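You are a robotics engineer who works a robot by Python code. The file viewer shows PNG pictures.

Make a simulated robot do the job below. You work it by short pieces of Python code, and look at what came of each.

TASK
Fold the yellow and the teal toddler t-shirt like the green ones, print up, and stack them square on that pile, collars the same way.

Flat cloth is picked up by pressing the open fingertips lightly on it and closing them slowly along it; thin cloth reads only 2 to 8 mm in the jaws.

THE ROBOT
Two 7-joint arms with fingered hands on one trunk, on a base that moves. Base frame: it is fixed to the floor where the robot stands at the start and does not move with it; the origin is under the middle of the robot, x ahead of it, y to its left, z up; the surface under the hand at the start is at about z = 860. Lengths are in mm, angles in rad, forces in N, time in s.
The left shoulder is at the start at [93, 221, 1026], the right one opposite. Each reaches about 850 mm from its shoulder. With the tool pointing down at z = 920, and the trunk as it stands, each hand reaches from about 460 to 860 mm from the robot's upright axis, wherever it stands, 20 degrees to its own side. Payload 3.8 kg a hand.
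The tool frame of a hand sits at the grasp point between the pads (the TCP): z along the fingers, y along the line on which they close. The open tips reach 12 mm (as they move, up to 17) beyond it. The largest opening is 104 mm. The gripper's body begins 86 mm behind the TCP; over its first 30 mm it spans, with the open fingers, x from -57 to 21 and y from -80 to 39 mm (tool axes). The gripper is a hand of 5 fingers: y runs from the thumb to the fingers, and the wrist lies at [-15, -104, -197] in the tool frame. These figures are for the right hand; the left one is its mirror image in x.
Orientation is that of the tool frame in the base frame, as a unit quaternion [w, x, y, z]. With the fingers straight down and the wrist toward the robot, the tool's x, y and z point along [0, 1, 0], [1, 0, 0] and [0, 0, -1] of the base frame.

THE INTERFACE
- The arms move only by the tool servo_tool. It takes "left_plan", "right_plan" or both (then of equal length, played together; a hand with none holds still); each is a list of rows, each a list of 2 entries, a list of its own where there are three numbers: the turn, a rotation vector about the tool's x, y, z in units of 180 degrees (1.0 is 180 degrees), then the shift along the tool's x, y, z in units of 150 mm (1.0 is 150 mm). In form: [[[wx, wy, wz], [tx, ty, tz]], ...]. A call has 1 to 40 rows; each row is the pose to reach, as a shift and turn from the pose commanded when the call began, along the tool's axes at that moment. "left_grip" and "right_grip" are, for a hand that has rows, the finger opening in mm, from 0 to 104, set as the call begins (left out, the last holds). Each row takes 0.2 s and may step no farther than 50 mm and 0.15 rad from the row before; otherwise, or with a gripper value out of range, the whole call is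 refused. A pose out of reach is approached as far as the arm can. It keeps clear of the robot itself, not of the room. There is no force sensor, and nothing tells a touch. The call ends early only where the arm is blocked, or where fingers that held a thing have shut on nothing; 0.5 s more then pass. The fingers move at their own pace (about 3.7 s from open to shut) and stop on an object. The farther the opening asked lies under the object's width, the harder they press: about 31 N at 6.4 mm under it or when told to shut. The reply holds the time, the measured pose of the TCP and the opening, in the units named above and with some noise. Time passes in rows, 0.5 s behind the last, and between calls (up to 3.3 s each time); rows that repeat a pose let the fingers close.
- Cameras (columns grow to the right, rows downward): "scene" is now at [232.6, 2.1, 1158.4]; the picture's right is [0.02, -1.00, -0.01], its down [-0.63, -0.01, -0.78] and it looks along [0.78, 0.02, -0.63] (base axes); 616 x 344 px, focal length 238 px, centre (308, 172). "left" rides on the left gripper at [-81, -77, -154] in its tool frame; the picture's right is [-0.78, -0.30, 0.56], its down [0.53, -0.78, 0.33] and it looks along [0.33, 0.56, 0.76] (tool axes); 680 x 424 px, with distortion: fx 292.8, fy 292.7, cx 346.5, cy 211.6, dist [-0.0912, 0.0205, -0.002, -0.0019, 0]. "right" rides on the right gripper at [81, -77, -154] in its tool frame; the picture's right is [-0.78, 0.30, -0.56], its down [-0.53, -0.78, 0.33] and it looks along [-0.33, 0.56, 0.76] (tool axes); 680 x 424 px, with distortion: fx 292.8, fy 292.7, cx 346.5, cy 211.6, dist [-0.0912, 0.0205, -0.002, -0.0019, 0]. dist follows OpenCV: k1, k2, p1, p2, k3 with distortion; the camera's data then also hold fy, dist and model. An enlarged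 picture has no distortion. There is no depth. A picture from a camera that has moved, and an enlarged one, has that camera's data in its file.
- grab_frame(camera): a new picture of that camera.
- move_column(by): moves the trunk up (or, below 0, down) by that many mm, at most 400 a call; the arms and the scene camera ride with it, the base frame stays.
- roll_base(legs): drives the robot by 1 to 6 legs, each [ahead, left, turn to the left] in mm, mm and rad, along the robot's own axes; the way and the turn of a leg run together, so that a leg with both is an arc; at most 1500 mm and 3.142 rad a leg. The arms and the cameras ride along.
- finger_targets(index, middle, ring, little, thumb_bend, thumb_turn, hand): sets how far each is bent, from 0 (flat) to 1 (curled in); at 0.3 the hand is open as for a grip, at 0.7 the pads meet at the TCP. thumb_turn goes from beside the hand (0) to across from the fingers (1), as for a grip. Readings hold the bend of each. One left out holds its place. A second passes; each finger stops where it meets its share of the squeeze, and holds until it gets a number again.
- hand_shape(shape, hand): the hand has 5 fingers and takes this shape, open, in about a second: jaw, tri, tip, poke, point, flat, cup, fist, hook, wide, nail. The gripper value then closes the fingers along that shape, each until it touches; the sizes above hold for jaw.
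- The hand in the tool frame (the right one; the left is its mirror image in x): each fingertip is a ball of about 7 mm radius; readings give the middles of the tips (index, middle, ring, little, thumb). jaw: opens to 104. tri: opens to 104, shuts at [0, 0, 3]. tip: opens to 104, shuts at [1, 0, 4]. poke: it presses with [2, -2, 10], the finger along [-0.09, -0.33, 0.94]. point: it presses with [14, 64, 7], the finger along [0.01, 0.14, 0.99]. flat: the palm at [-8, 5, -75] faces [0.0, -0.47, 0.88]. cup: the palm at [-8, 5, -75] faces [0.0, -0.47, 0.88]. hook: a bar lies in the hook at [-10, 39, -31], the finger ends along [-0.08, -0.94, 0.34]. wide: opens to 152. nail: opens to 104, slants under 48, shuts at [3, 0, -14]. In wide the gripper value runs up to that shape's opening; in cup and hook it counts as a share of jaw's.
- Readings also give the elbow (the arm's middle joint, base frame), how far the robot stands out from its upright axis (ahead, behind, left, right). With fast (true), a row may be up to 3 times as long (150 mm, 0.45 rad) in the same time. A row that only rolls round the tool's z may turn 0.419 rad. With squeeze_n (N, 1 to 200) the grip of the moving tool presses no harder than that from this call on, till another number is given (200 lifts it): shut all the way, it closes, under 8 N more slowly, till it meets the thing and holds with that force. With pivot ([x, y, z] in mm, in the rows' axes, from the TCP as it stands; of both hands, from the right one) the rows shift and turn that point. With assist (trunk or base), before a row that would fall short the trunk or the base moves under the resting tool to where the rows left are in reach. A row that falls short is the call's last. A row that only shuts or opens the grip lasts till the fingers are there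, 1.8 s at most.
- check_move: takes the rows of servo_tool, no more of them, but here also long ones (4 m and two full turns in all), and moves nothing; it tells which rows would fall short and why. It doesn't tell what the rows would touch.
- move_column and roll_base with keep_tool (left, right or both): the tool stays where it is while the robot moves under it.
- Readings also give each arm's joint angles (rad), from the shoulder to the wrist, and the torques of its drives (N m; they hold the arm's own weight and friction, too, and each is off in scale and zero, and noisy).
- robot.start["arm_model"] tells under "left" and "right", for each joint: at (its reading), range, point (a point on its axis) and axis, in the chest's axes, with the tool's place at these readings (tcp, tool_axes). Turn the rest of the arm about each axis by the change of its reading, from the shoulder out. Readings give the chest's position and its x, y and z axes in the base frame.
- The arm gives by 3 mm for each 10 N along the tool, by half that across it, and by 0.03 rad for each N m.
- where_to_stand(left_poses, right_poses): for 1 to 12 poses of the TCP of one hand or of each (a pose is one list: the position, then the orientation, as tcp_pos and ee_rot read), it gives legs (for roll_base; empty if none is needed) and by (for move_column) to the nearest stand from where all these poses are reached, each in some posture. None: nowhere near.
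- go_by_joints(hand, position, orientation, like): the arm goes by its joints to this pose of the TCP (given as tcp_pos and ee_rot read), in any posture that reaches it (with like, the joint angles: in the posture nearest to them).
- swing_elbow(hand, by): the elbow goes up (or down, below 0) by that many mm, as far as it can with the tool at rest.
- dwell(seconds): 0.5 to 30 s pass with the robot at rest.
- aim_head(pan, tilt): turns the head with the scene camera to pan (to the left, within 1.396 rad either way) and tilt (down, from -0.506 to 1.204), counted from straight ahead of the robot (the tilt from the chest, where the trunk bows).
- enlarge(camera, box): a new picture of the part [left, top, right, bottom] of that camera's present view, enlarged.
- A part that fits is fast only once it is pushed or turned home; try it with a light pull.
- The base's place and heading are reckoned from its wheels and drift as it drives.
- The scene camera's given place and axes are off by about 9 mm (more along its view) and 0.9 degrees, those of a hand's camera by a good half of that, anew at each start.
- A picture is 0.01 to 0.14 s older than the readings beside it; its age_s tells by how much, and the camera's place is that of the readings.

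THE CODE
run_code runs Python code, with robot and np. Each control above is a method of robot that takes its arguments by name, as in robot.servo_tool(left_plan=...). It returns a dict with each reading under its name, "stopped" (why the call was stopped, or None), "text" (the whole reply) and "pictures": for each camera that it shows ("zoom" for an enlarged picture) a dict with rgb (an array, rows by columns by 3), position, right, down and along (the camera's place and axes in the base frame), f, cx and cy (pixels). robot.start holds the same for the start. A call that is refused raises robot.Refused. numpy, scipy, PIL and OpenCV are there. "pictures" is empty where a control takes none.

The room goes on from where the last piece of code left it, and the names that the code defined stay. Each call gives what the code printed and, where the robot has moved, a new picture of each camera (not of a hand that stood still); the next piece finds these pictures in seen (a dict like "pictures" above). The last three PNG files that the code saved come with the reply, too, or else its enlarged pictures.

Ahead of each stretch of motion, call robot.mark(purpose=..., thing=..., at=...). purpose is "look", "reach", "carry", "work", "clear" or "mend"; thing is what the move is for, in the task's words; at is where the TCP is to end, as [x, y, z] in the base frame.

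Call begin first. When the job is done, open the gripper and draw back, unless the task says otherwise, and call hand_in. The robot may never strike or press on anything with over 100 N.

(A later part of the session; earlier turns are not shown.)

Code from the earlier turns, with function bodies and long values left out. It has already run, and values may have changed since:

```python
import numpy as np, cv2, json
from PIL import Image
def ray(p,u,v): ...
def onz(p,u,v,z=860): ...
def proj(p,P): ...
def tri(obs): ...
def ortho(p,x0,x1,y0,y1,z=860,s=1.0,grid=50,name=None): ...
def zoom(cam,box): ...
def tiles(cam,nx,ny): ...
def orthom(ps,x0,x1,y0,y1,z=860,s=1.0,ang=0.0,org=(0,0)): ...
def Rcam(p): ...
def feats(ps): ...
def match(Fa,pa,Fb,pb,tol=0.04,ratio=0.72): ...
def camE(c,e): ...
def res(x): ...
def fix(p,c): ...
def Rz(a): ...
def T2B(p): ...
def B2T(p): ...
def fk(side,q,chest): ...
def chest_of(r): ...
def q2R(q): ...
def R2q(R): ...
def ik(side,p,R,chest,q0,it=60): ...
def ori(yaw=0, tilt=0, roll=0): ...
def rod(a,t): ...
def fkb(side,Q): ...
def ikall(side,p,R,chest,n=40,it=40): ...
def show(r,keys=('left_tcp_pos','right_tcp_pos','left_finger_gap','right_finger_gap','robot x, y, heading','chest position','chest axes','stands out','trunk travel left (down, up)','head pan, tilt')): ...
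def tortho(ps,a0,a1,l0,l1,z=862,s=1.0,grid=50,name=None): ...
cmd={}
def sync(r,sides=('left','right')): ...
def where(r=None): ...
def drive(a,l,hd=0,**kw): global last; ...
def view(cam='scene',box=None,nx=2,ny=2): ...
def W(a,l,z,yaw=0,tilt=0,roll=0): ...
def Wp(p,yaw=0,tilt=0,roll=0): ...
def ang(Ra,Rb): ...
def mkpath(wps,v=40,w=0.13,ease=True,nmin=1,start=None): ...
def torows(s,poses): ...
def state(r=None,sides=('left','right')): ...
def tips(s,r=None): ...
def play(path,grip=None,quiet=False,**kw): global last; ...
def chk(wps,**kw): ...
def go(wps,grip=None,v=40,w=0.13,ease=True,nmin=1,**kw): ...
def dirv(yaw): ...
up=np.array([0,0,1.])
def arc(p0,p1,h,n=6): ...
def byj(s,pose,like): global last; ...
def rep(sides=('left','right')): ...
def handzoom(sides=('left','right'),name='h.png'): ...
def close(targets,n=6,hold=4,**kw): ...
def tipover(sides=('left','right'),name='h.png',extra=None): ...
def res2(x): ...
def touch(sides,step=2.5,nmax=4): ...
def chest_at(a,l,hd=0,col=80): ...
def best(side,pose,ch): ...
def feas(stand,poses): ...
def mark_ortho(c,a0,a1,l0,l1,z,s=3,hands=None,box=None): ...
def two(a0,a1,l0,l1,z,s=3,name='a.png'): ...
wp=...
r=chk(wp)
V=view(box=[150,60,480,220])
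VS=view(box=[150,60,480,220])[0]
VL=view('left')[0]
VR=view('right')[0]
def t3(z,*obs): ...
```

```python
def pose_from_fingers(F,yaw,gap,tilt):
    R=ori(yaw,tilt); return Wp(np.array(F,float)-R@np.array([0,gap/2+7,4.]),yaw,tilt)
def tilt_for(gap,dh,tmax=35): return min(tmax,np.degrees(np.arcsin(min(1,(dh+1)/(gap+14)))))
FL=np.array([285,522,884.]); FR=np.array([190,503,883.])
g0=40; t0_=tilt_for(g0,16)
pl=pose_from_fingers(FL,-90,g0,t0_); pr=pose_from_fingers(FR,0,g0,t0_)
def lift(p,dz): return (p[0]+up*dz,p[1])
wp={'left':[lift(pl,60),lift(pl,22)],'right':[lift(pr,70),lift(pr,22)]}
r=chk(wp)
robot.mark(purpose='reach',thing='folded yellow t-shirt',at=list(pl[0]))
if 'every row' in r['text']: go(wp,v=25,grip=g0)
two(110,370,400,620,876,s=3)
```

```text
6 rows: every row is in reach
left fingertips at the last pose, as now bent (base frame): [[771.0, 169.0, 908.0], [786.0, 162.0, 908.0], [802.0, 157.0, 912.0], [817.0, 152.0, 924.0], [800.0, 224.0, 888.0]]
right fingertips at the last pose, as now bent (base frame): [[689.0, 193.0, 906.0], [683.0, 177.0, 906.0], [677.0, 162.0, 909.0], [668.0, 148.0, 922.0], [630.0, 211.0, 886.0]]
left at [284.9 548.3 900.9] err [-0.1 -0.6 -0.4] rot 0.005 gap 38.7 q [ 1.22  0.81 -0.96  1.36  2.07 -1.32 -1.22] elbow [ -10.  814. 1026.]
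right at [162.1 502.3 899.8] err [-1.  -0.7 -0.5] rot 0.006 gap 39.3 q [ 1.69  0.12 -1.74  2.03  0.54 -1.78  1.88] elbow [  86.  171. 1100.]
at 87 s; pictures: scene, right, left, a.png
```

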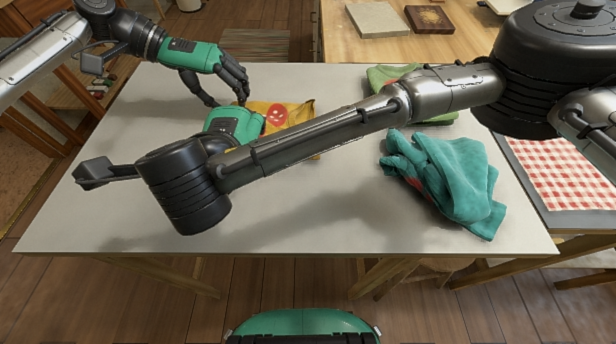

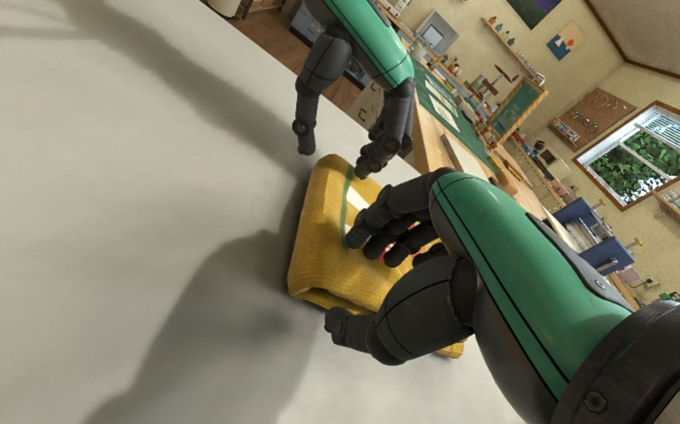

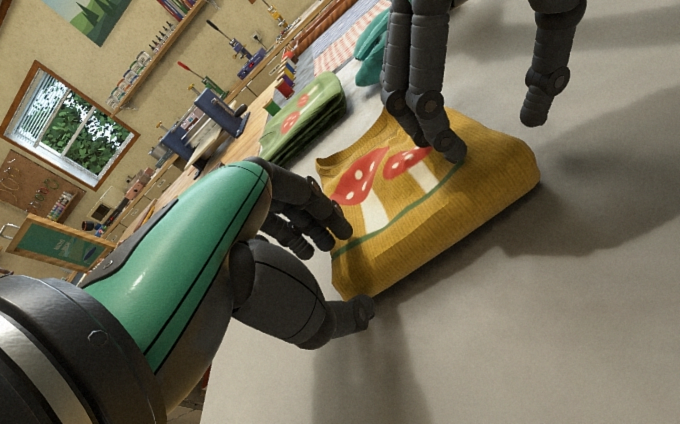

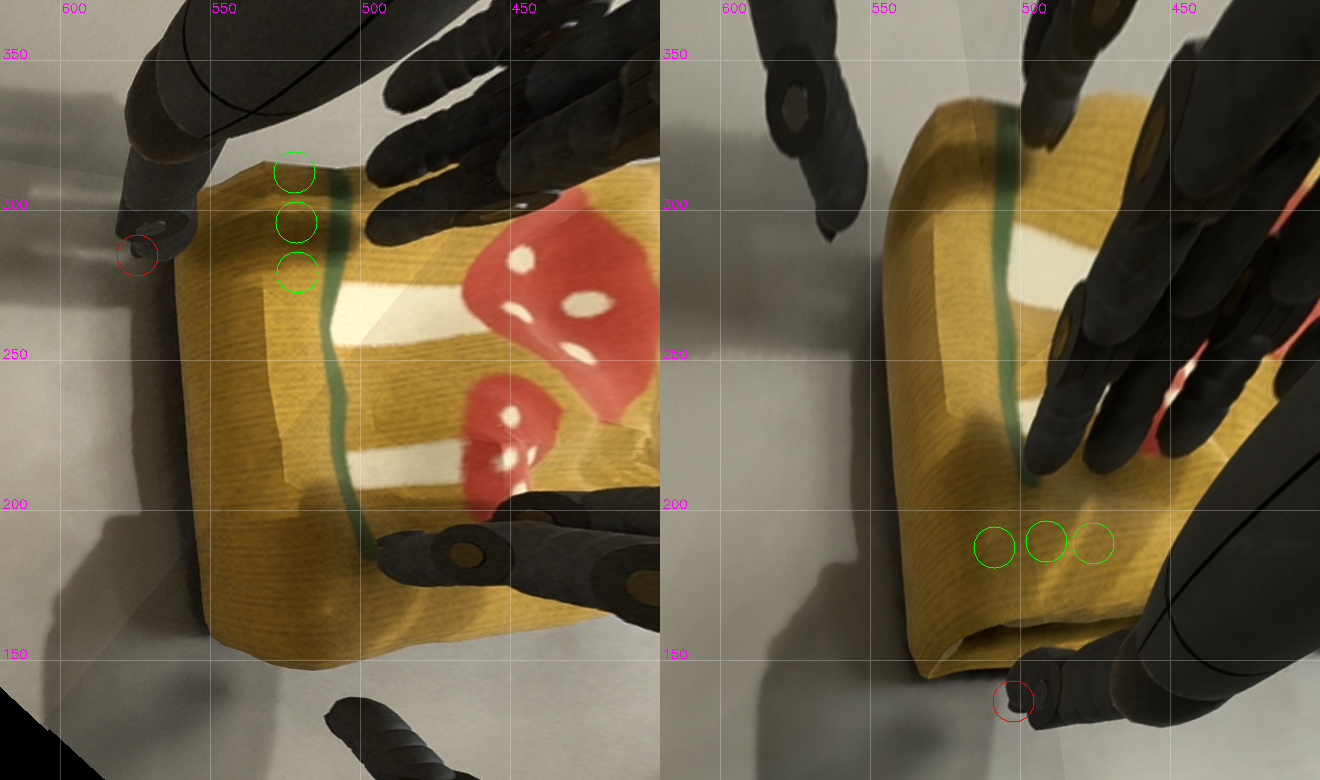

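```python
FR=np.array([196,507,882.]); FL=np.array([284,520,882.5])
pl=pose_from_fingers(FL,-90,g0,t0_); pr=pose_from_fingers(FR,0,g0,t0_)
go({'left':[pl],'right':[pr]},v=8); rep(); handzoom()
```

```text
left at [282.8 546.8 879.8] err [-1.2 -0.1  2. ] rot 0.002 gap 39.5 q [ 1.18  0.8  -0.96  1.35  2.06 -1.3  -1.26] elbow [ -14.  813. 1017.]
right at [167.4 506.7 879.2] err [-1.7 -0.3  1.9] rot 0.005 gap 39.5 q [ 1.67  0.1  -1.78  1.99  0.51 -1.74  1.9 ] elbow [  85.  176. 1093.]
left [0.55, 0.54, 0.55, 0.54, 0.55, 1.0] [11.75, 2.67, 5.79, 2.55, 0.53, 0.31, -0.04]
[[277.0, 519.4, 884.4], [293.6, 519.5, 885.2], [283.1, 571.9, 868.8]]
right [0.55, 0.54, 0.54, 0.55, 0.55, 1.0] [10.24, 2.36, 7.98, 0.92, -0.64, 0.02, -0.04]
[[192.9, 512.9, 884.2], [194.8, 495.4, 883.2], [142.1, 505.5, 867.1]]
at 88 s; pictures: scene, right, left, h.png
```

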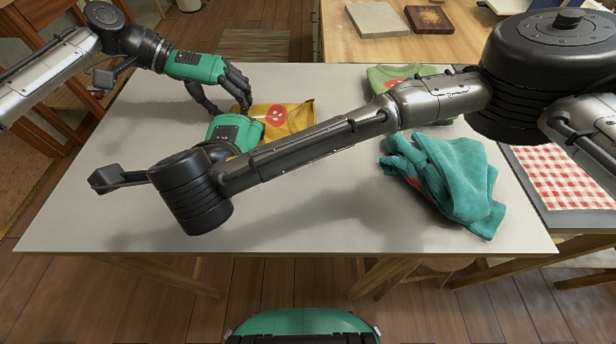

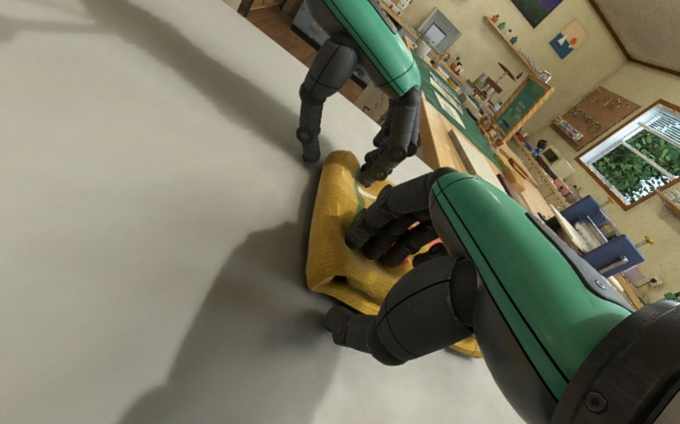

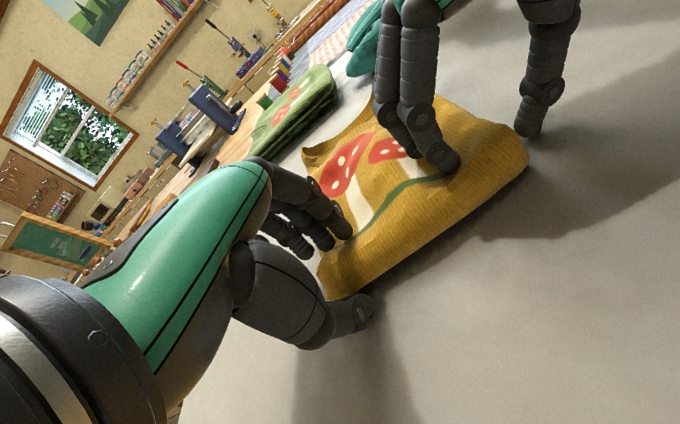

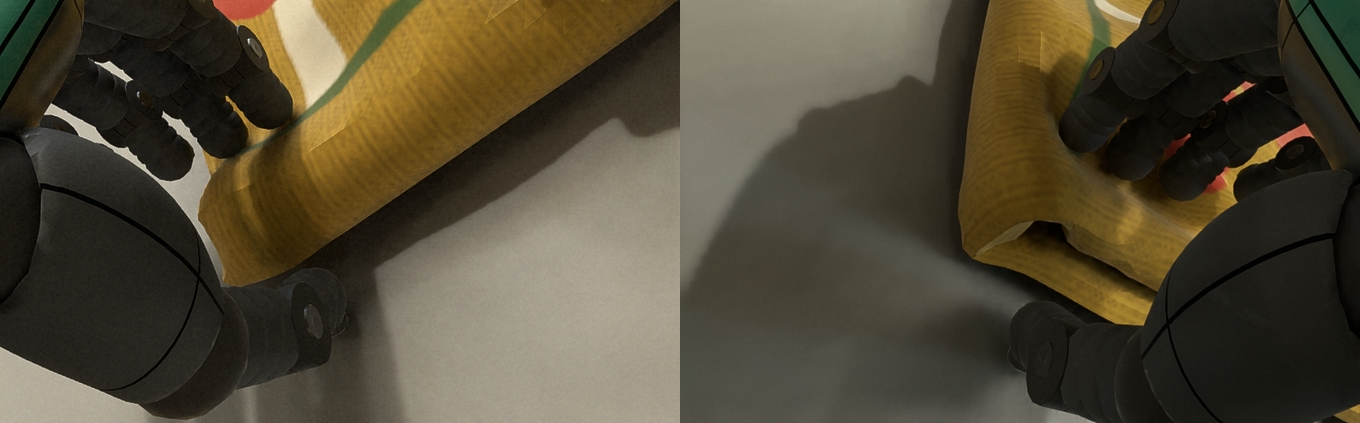

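```python
def scoop(spec,g0,dh0,dh1,tmax=32,hold=4):
    n=int(np.ceil(g0/5.6)); path={}
    for s,(F,yaw) in spec.items():
        rows=[]
        for i in range(n+hold):
            f=min(1,(i+1)/n); g=g0*(1-f); dh=dh0+(dh1-dh0)*f
            rows.append(pose_from_fingers(np.array(F)+up*(dh-dh0),yaw,g,tilt_for(g,dh,tmax)))
        path[s]=rows
    return play(path,grip=0)
scoop({'left':(FL,-90),'right':(FR,0)},g0,16,13,30); rep(); handzoom()
cL=B2T(cmd['left'][0]); cR_=B2T(cmd['right'][0]); print(cL,cR_)
robot.mark(purpose='carry',thing='folded yellow t-shirt',at=list(T2B([275,215,915])))
go({'left':[Wp(cL+[0,-8,55],-90,26)],'right':[Wp(cR_+[0,-8,52],0,24)]},v=15)
handzoom(name='a.png')
```

```text
left at [283.2 528.  880.1] err [-0.8 -0.1  0.6] rot 0.002 gap 0.0 q [ 1.1   0.78 -0.9   1.3   2.23 -1.26 -1.38] elbow [-18. 808. 998.]
right at [186.6 507.3 879.6] err [-1.3  0.3  0.6] rot 0.002 gap 0.0 q [ 1.68  0.06 -1.89  1.96  0.31 -1.79  1.98] elbow [  86.  189. 1092.]
left [0.68, 0.7, 0.72, 0.72, 0.7, 1.0] [13.33, 3.58, 7.25, 2.82, 0.85, 0.31, -0.04]
[[277.2, 521.3, 878.0], [289.3, 520.7, 878.7], [282.5, 536.3, 871.0]]
right [0.69, 0.7, 0.71, 0.72, 0.68, 1.0] [10.83, 0.89, 8.0, 2.04, -0.42, -0.11, -0.09]
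[[194.3, 514.0, 878.3], [192.8, 493.0, 877.1], [178.2, 507.3, 871.2]]
[284.    528.062 879.464] [187.938 507.    878.964]
left at [283.5 519.8 935. ] err [-0.5 -0.3  0.5] rot 0.005 gap 0.0 q [ 1.21  0.79 -0.9   1.39  2.16 -1.28 -1.2 ] elbow [  -9.  812. 1020.]
right at [187.2 498.9 930.4] err [-0.8 -0.1 -0.6] rot 0.003 gap 0.0 q [ 1.75  0.14 -1.72  2.03  0.5  -1.78  1.86] elbow [  87.  167. 1117.]
at 93 s; pictures: scene, right, left, h.png, a.png
```

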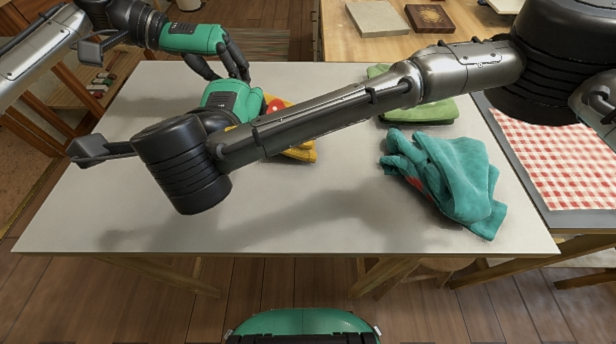

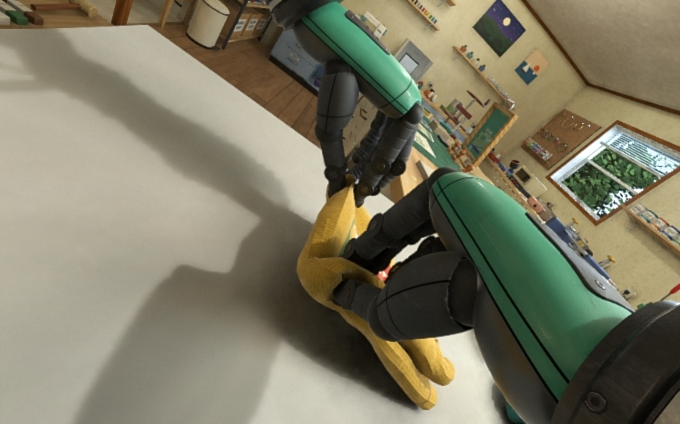

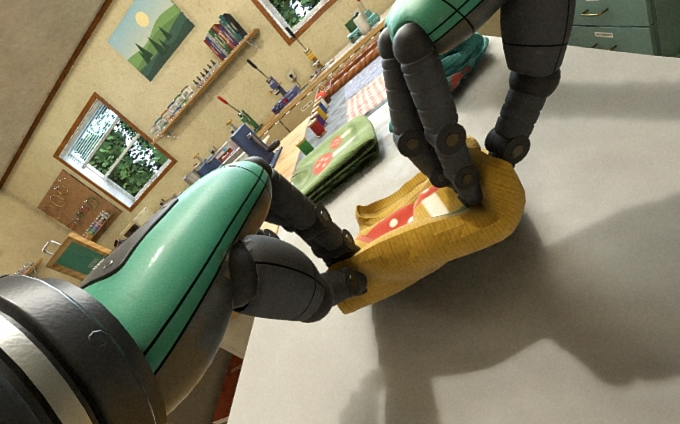

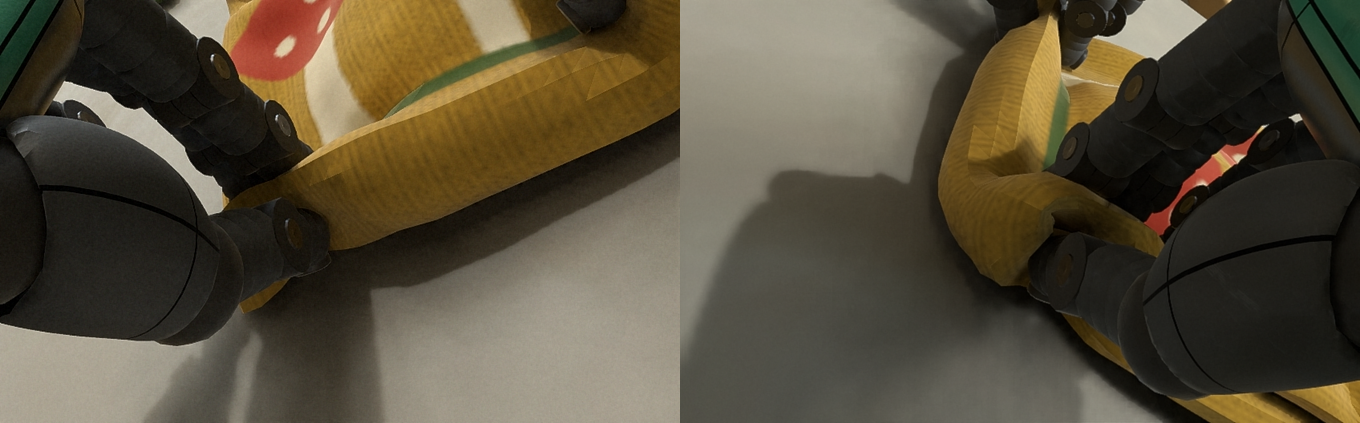

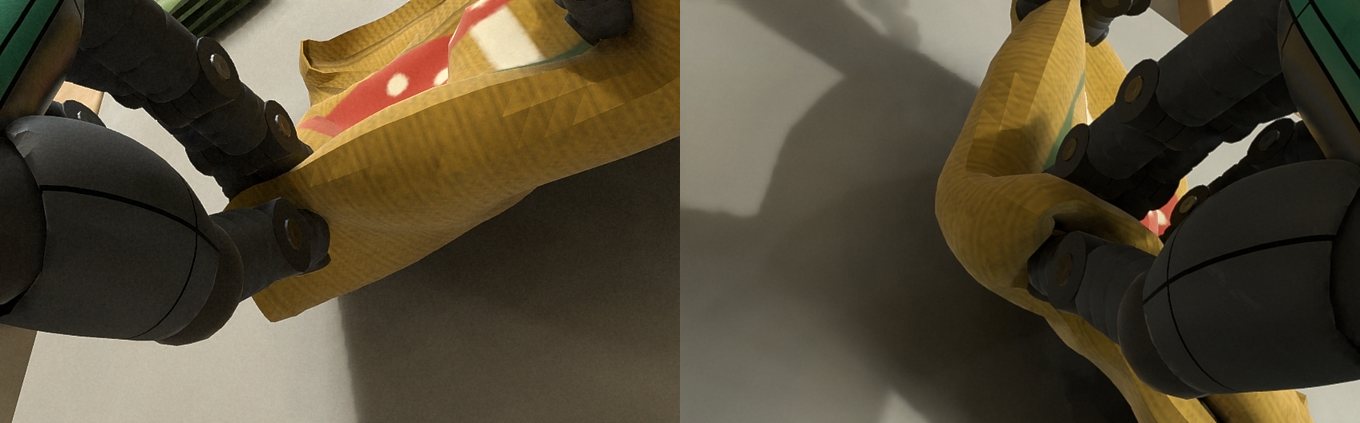

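```python
def pair(a,l,yaw,z,tl,tr,sp=0,dzr=0):
    u=dirv(yaw); v=dirv(yaw+90); o=np.array([a,l,z],float); d=yaw+85.7
    return Wp(o+28*u+(53+sp/2)*v,-90+d,tl), Wp(o+41.8*u-(44.3+sp/2)*v+up*dzr,d,tr)
def zipw(L): return {'left':[x[0] for x in L],'right':[x[1] for x in L]}
wp=zipw([pair(232,510,-85.7,995,20,18,6,-8),pair(240,465,-75,1060,12,12,10,-12),pair(270,420,-40,1105,8,10,10,-12),pair(300,380,2,1115,8,10,10,-12)])
r=chk(wp)
if 'every row' in r['text']:
    go(wp,v=22,w=0.08)
    Image.fromarray(zoom('scene',[200,0,460,160])['rgb']).save('a.png')
```

```text
16 rows: every row is in reach
left fingertips at the last pose, as now bent (base frame): [[787.0, 70.0, 1111.0], [792.0, 82.0, 1111.0], [795.0, 104.0, 1114.0], [802.0, 117.0, 1128.0], [774.0, 82.0, 1110.0]]
right fingertips at the last pose, as now bent (base frame): [[757.0, -20.0, 1098.0], [772.0, -26.0, 1098.0], [786.0, -39.0, 1102.0], [799.0, -45.0, 1115.0], [756.0, -37.0, 1098.0]]
left at [ 325.9  438.1 1115.4] err [-0.1 -0.8  0.4] rot 0.003 gap 0.0 q [ 1.98  0.5  -1.36  1.63  1.11 -1.51  1.06] elbow [  52.  735. 1192.]
right at [ 342.4  332.  1102.9] err [-1.1 -0.2 -0.1] rot 0.007 gap 0.0 q [ 1.77  0.41 -1.04  0.94  1.95 -1.54 -0.91] elbow [  70.   84. 1145.]
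at 100 s; pictures: scene, right, left, a.png
```

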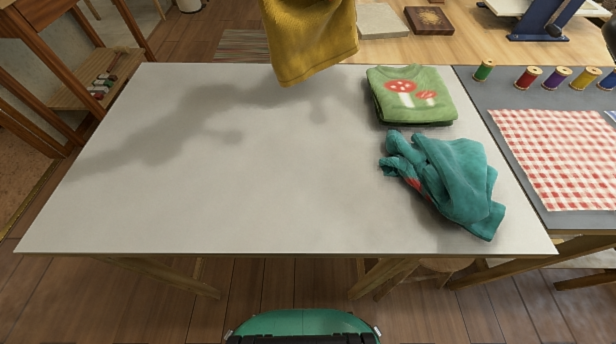

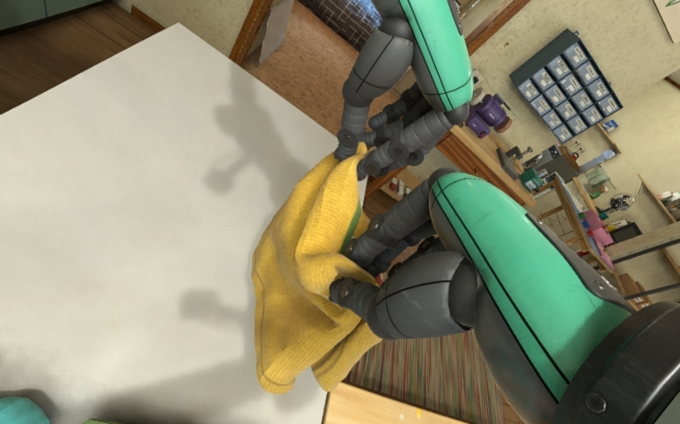

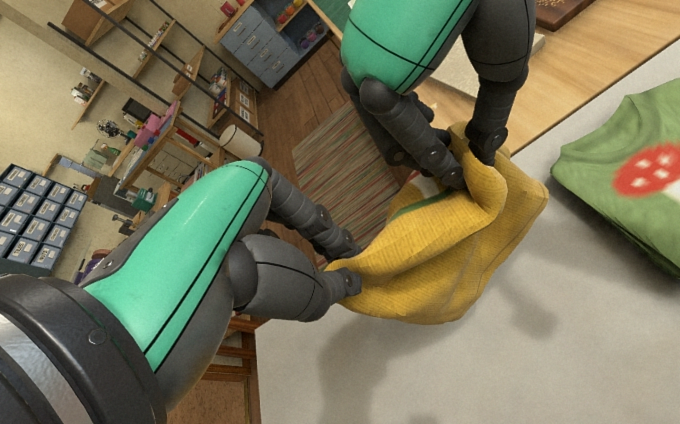

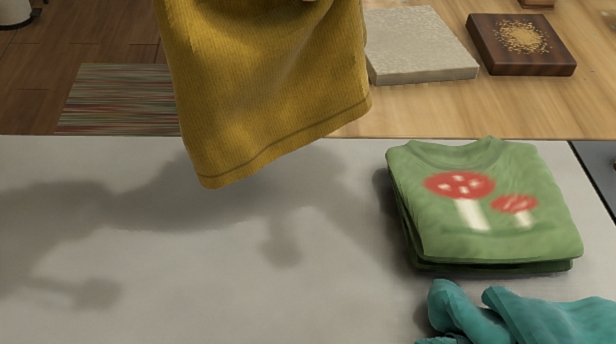

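```python
state(); print(where())
ps=fix(zoom('scene',[200,0,460,160]),'scene'); pr_=fix(robot.grab_frame(camera='right')['pictures']['right'],'right'); pl_=fix(robot.grab_frame(camera='left')['pictures']['left'],'left')
zr=fix(zoom('right',[220,120,420,424]),'right'); zl=fix(zoom('left',[300,100,580,340]),'left')
Image.fromarray(ps['rgb']).save('a.png'); Image.fromarray(zr['rgb']).save('h.png'); Image.fromarray(zl['rgb']).save('t.png')
```

```text
left at [ 325.9  438.1 1115.4] err [-0.1 -0.8  0.4] rot 0.003 gap 0.0 q [ 1.98  0.5  -1.36  1.63  1.11 -1.51  1.06] elbow [  52.  735. 1192.]
right at [ 342.4  332.  1102.9] err [-1.1 -0.2 -0.1] rot 0.007 gap 0.0 q [ 1.77  0.41 -1.04  0.94  1.95 -1.54 -0.91] elbow [  70.   84. 1145.]
(np.float64(-271.72111637065336), np.float64(399.00712389415537), np.float64(0.20053522829578832))
at 100 s; pictures: a.png, h.png, t.png
```

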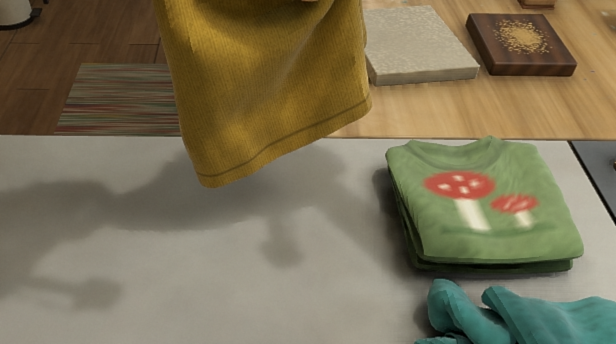

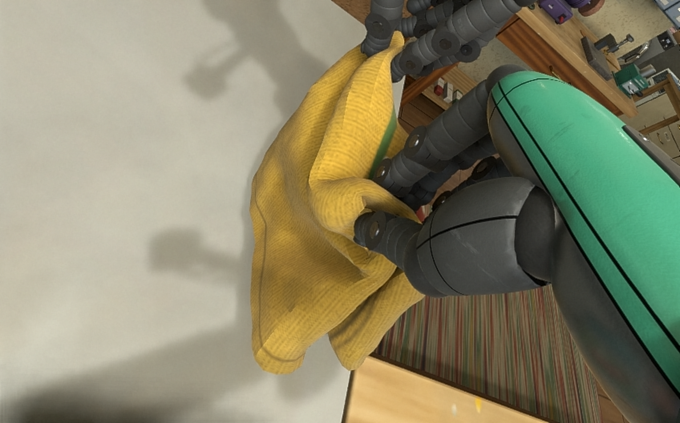

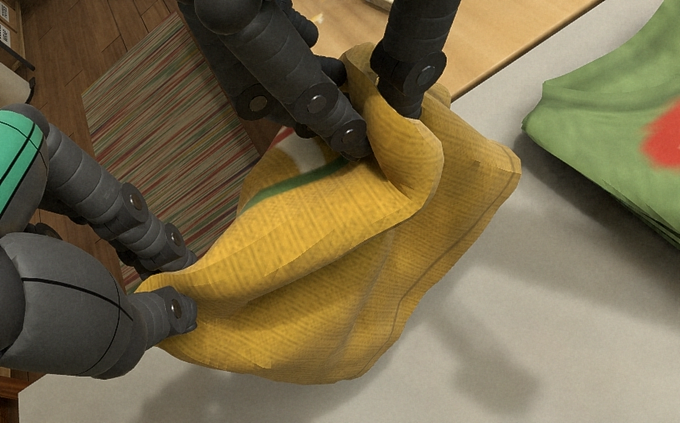

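```python
for n,o in [('hem left',[(ps,208,187),(zr,252,188),(zl,362,377)]),('hem right',[(ps,371,108),(zr,275,372),(zl,521,172)])]:
    P,e=tri(o); print(n,B2T(P).round(1),e)
V=view(box=[330,40,520,160]); tortho(V,200,500,20,300,z=895,s=2.5,name='t.png')
```

```text
hem left [321.2 427.5 909. ] [10.0, 11.2, 2.6]
hem right [364.3 278.9 968.4] [3.3, 5.5, 6.3]
at 100 s; pictures: t.png
```

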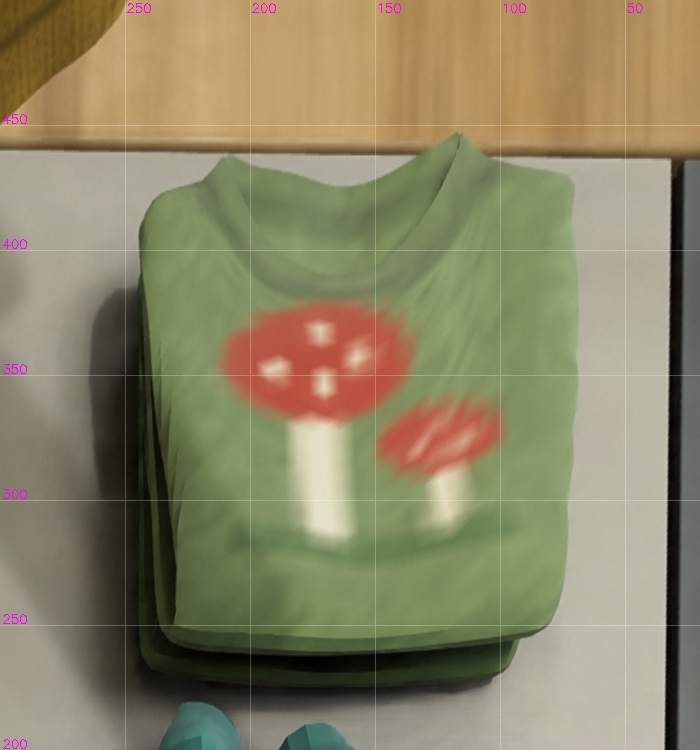

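```python
robot.mark(purpose='carry',thing='folded yellow t-shirt',at=list(T2B([275,207,915])))
go({'left':[W(335,439,1132,-2,8)],'right':[W(350,334,1095,75,8)]},v=12,w=0.06,quiet=True)
drive(-270,172,0); state()
V=view(box=[200,20,420,170]); tortho(V,180,500,20,300,z=895,s=2.5,name='t.png')
ps=fix(zoom('scene',[190,0,450,160]),'scene'); Image.fromarray(ps['rgb']).save('a.png')
two(200,500,20,300,895,s=2.2,name='h.png')
```

```text
stand [-272.   280.4    0. ] stopped in leg 1: the robot was blocked (the scanner: something stands in the base's way); the commanded pose is now the measured one
left at [ 334.7  319.4 1131.3] err [0. 0. 0.] rot 0.0 gap 0.0 q [ 2.01  0.47 -1.35  1.56  1.13 -1.52  1.01] elbow [  55.  608. 1196.]
right at [ 349.4  215.8 1094.7] err [0. 0. 0.] rot 0.0 gap 0.0 q [ 1.78  0.49 -1.12  1.11  1.88 -1.38 -0.66] elbow [  62.  -55. 1143.]
at 115 s; pictures: scene, right, left, t.png, a.png, h.png
```

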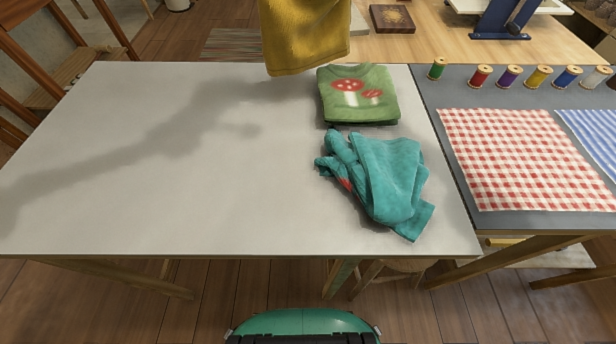

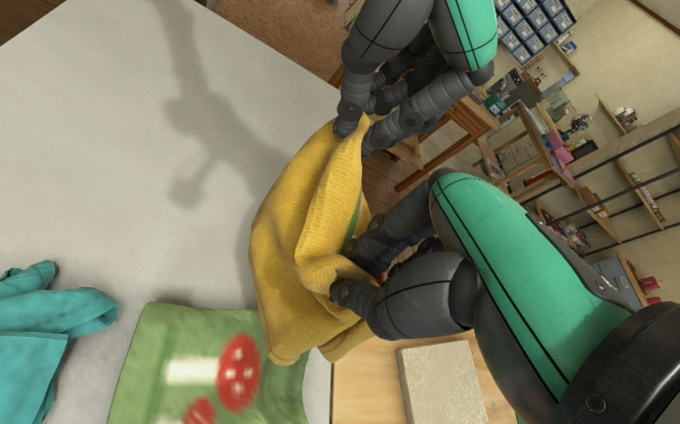

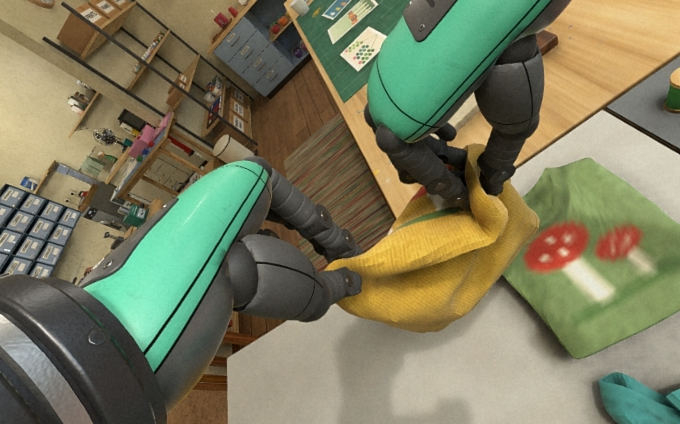

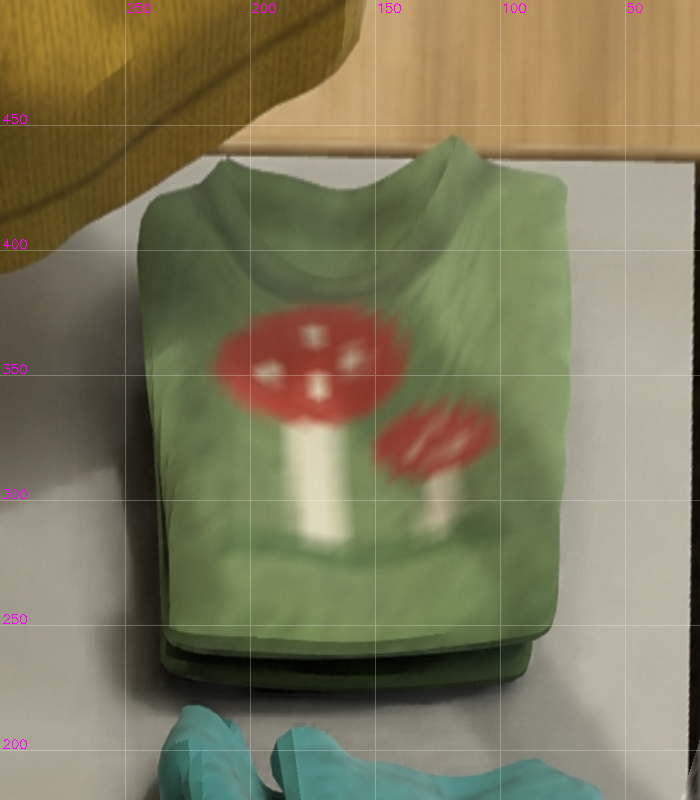

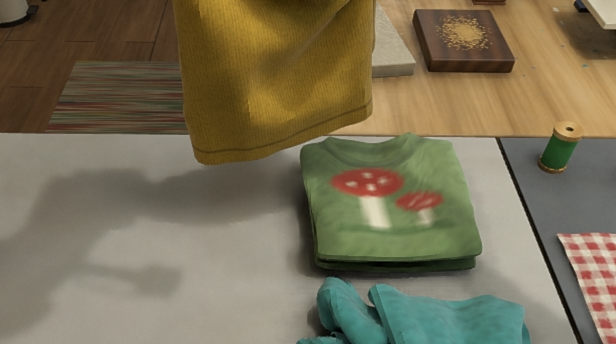

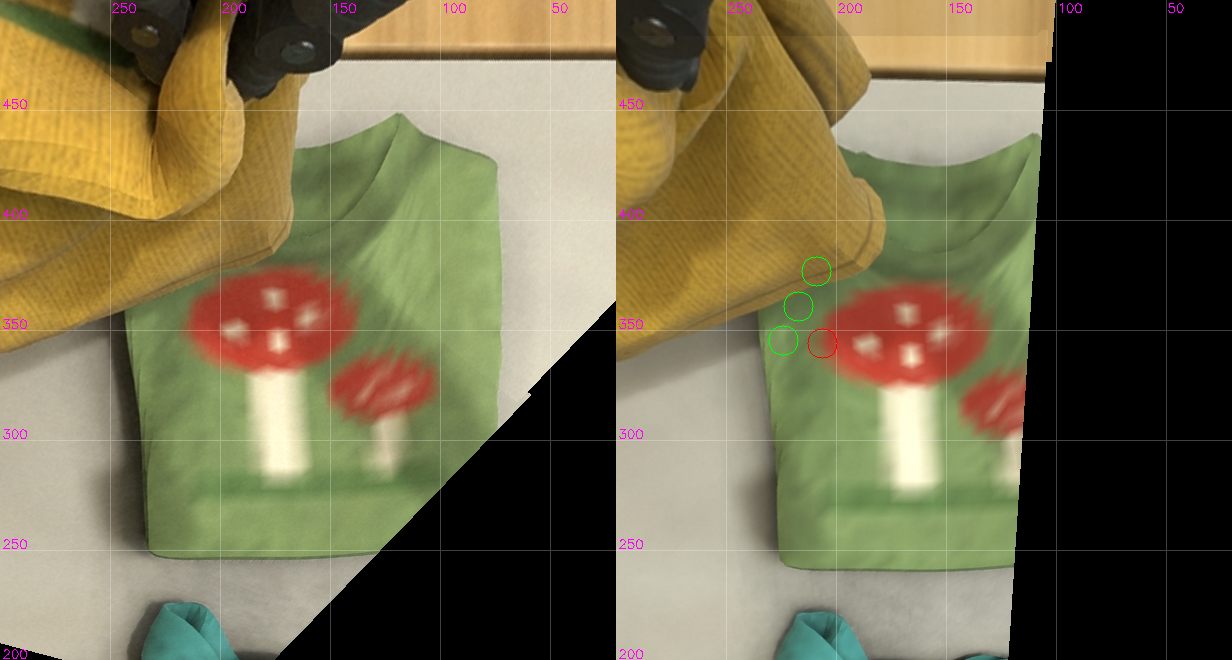

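```python
w1={'left':[W(385,250,1128,-2,12),W(420,217,1110,-2,16),W(420,216,1080,-2,18)],'right':[W(395,145,1090,62,10),W(428,111,1070,52,12),W(428,110,1042,52,12)]}
w2={'left':[W(380,215,1045,-2,18),W(330,214,995,-2,20),W(293,213,950,-2,25),W(277,213,918,-2,30)],'right':[W(392,109,1015,62,14),W(345,108,975,74,18),W(310,107,940,83,24),W(295,107,916,88,28)]}
r=chk({s:w1[s]+w2[s] for s in w1})
if 'every row' in r['text']:
    go(w1,v=20,w=0.08)
    Image.fromarray(zoom('scene',[250,0,470,136])['rgb']).save('a.png')
```

```text
12 rows: every row is in reach
left fingertips at the last pose, as now bent (base frame): [[659.0, -120.0, 917.0], [665.0, -110.0, 917.0], [665.0, -86.0, 917.0], [668.0, -71.0, 930.0], [649.0, -107.0, 910.0]]
right fingertips at the last pose, as now bent (base frame): [[629.0, -208.0, 914.0], [642.0, -217.0, 913.0], [656.0, -229.0, 916.0], [669.0, -238.0, 927.0], [625.0, -223.0, 908.0]]
left at [ 419.9  214.8 1079.6] err [-0.1 -1.2 -0.4] rot 0.005 gap 0.0 q [ 1.93  0.12 -1.48  1.18  0.86 -1.25  1.11] elbow [  81.  507. 1175.]
right at [ 427.7  110.1 1042.3] err [-0.3  0.1  0.3] rot 0.008 gap 0.0 q [ 1.69  0.62 -1.13  1.01  1.78 -1.16 -0.6 ] elbow [  46.  -90. 1118.]
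at 122 s; pictures: scene, right, left, a.png
```

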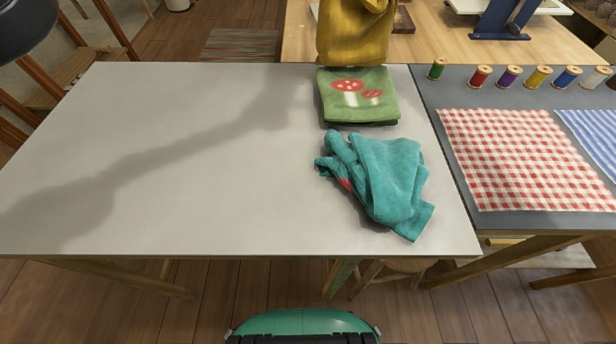

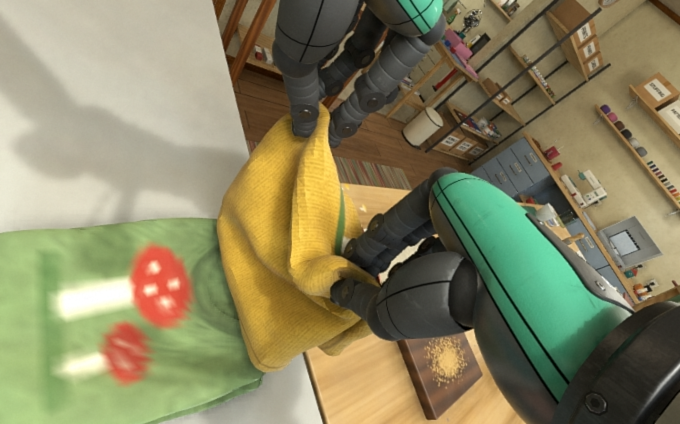

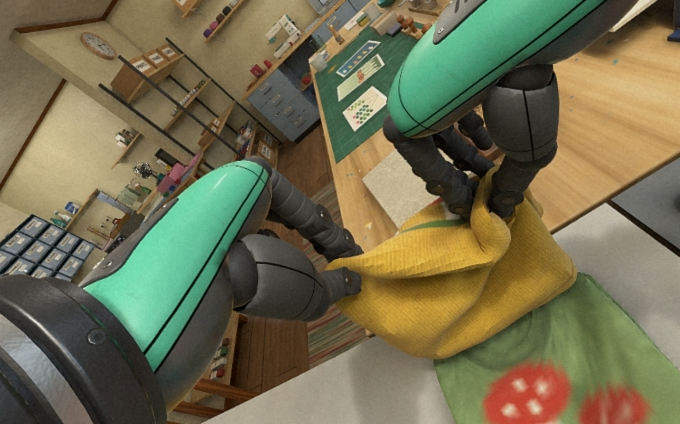

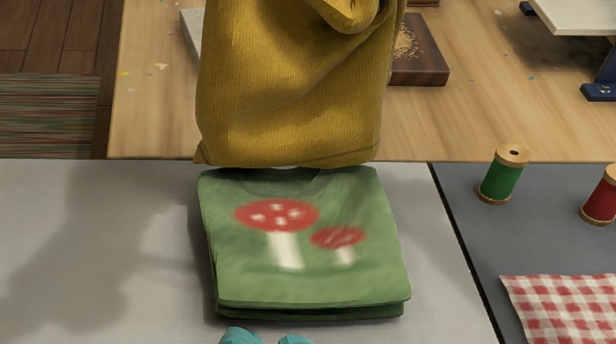

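```python
go(w2,v=16,w=0.07)
V=view(box=[260,30,460,170]); tortho(V,180,500,20,300,z=915,s=2.5,name='t.png')
two(200,500,20,300,912,s=2.2,name='h.png')
```

```text
left at [277.5 212.9 922.4] err [ 0.5 -0.1  4.4] rot 0.009 gap 0.0 q [ 1.72  0.29 -1.78  1.91  0.3  -1.53  1.77] elbow [  81.  557. 1107.]
right at [295.5 106.8 918.8] err [ 0.5 -0.2  2.8] rot 0.006 gap 0.0 q [ 1.19  0.85 -0.92  1.27  2.26 -1.32 -1.35] elbow [ -18. -144. 1024.]
at 133 s; pictures: scene, right, left, t.png, h.png
```

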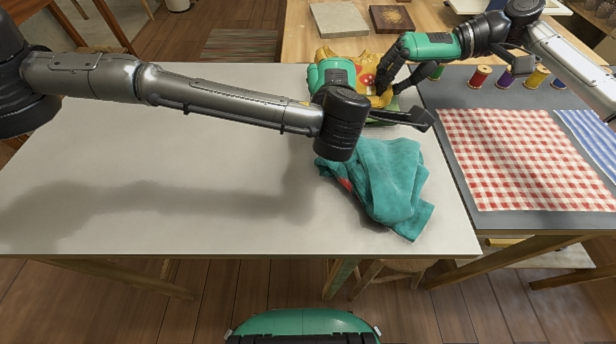

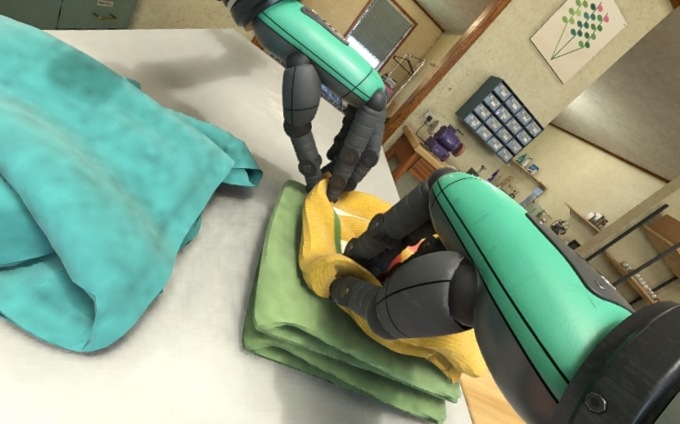

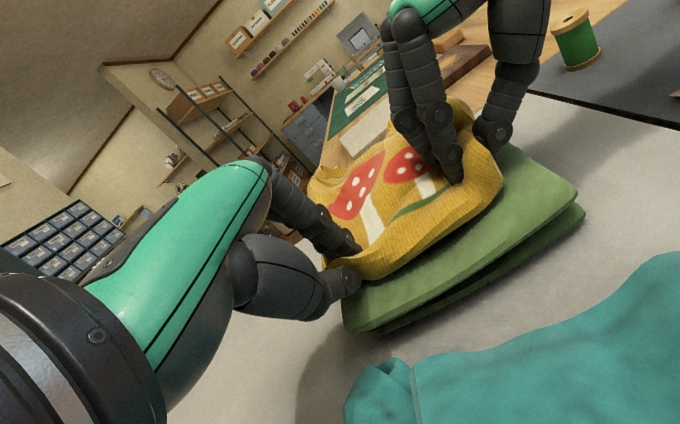

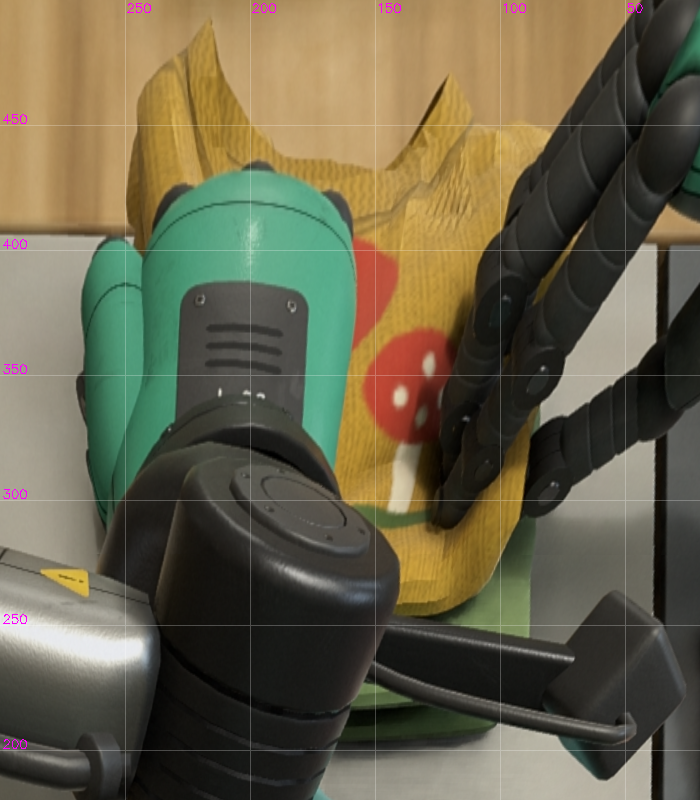

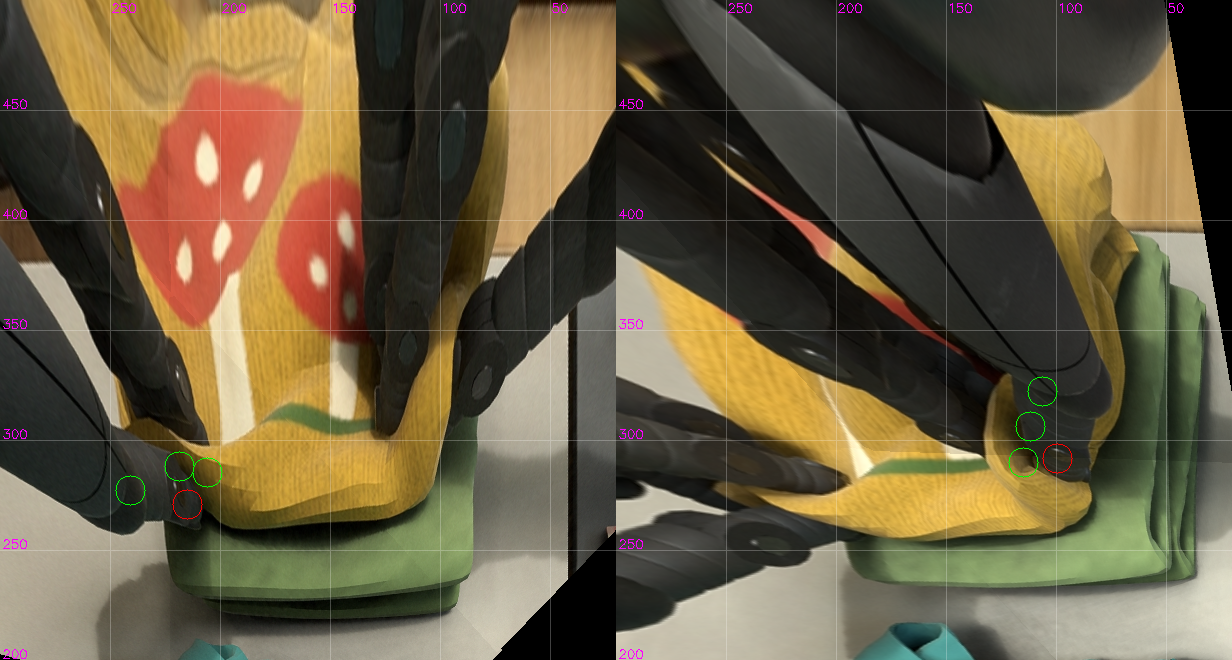

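```python
go({'left':[W(269,212,927,-2,30)],'right':[W(286,107,925,88,28)]},v=4,ease=False,quiet=True)
def fingers_at(s,gap=0): p,R=cmd[s]; return B2T(p+R@np.array([0,gap/2+7,4.]))
def unscoop(spec,g1,dh,rise=3,hold=1):
    n=int(np.ceil(g1/5.6)); path={}
    for s,(yaw,t0) in spec.items():
        F=fingers_at(s); rows=[]
        for i in range(n+hold):
            f=min(1,(i+1)/n); g=g1*f; rows.append(pose_from_fingers(F+up*rise*f,yaw,g,tilt_for(g,dh,t0)))
        path[s]=rows
    return play(path,grip=g1)
robot.mark(purpose='clear',thing='folded yellow t-shirt',at=list(T2B([230,260,1030])))
unscoop({'left':(-2,30),'right':(88,28)},38,11,rise=4)
handzoom()
cl=B2T(cmd['left'][0]); cr=B2T(cmd['right'][0])
wp={'left':[Wp(cl+[-6,0,40],-2,12),W(215,300,1030,-15,5)],'right':[Wp(cr+[0,-6,40],88,12),W(215,30,1030,50,5)]}
r=chk(wp)
if 'every row' in r['text']: go(wp,v=25)
V=view(box=[260,30,460,170]); tortho(V,180,500,20,300,z=915,s=2.5,name='t.png')
two(200,500,20,300,912,s=2.2,name='a.png')
```

```text
left at [250.4 212.1 929.5] err [-0.5 -0.5  0.6] rot 0.003 gap 38.5 q [ 1.74  0.3  -1.63  1.89  0.67 -1.52  1.6 ] elbow [  81.  561. 1116.]
right at [285.1  88.7 926.7] err [-0.3 -0.1  0.1] rot 0.004 gap 39.0 q [ 1.31  0.9  -0.99  1.38  2.06 -1.37 -1.17] elbow [ -18. -153. 1048.]
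8 rows: every row is in reach
left fingertips at the last pose, as now bent (base frame): [[647.0, -28.0, 1028.0], [657.0, -15.0, 1028.0], [667.0, -1.0, 1032.0], [678.0, 10.0, 1045.0], [609.0, 8.0, 1025.0]]
right fingertips at the last pose, as now bent (base frame): [[548.0, -241.0, 1028.0], [556.0, -256.0, 1028.0], [563.0, -271.0, 1032.0], [571.0, -284.0, 1044.0], [504.0, -271.0, 1024.0]]
left at [ 214.8  300.4 1030.2] err [-0.2  0.4  0.2] rot 0.001 gap 38.5 q [ 1.84  0.68 -1.36  2.11  1.1  -1.48  1.16] elbow [  37.  662. 1149.]
right at [ 214.6   30.4 1029.3] err [-0.4  0.4 -0.7] rot 0.006 gap 39.0 q [ 1.44  1.38 -0.95  1.98  1.85 -1.18 -0.28] elbow [-127. -223. 1112.]
at 142 s; pictures: scene, right, left, h.png, t.png, a.png
```

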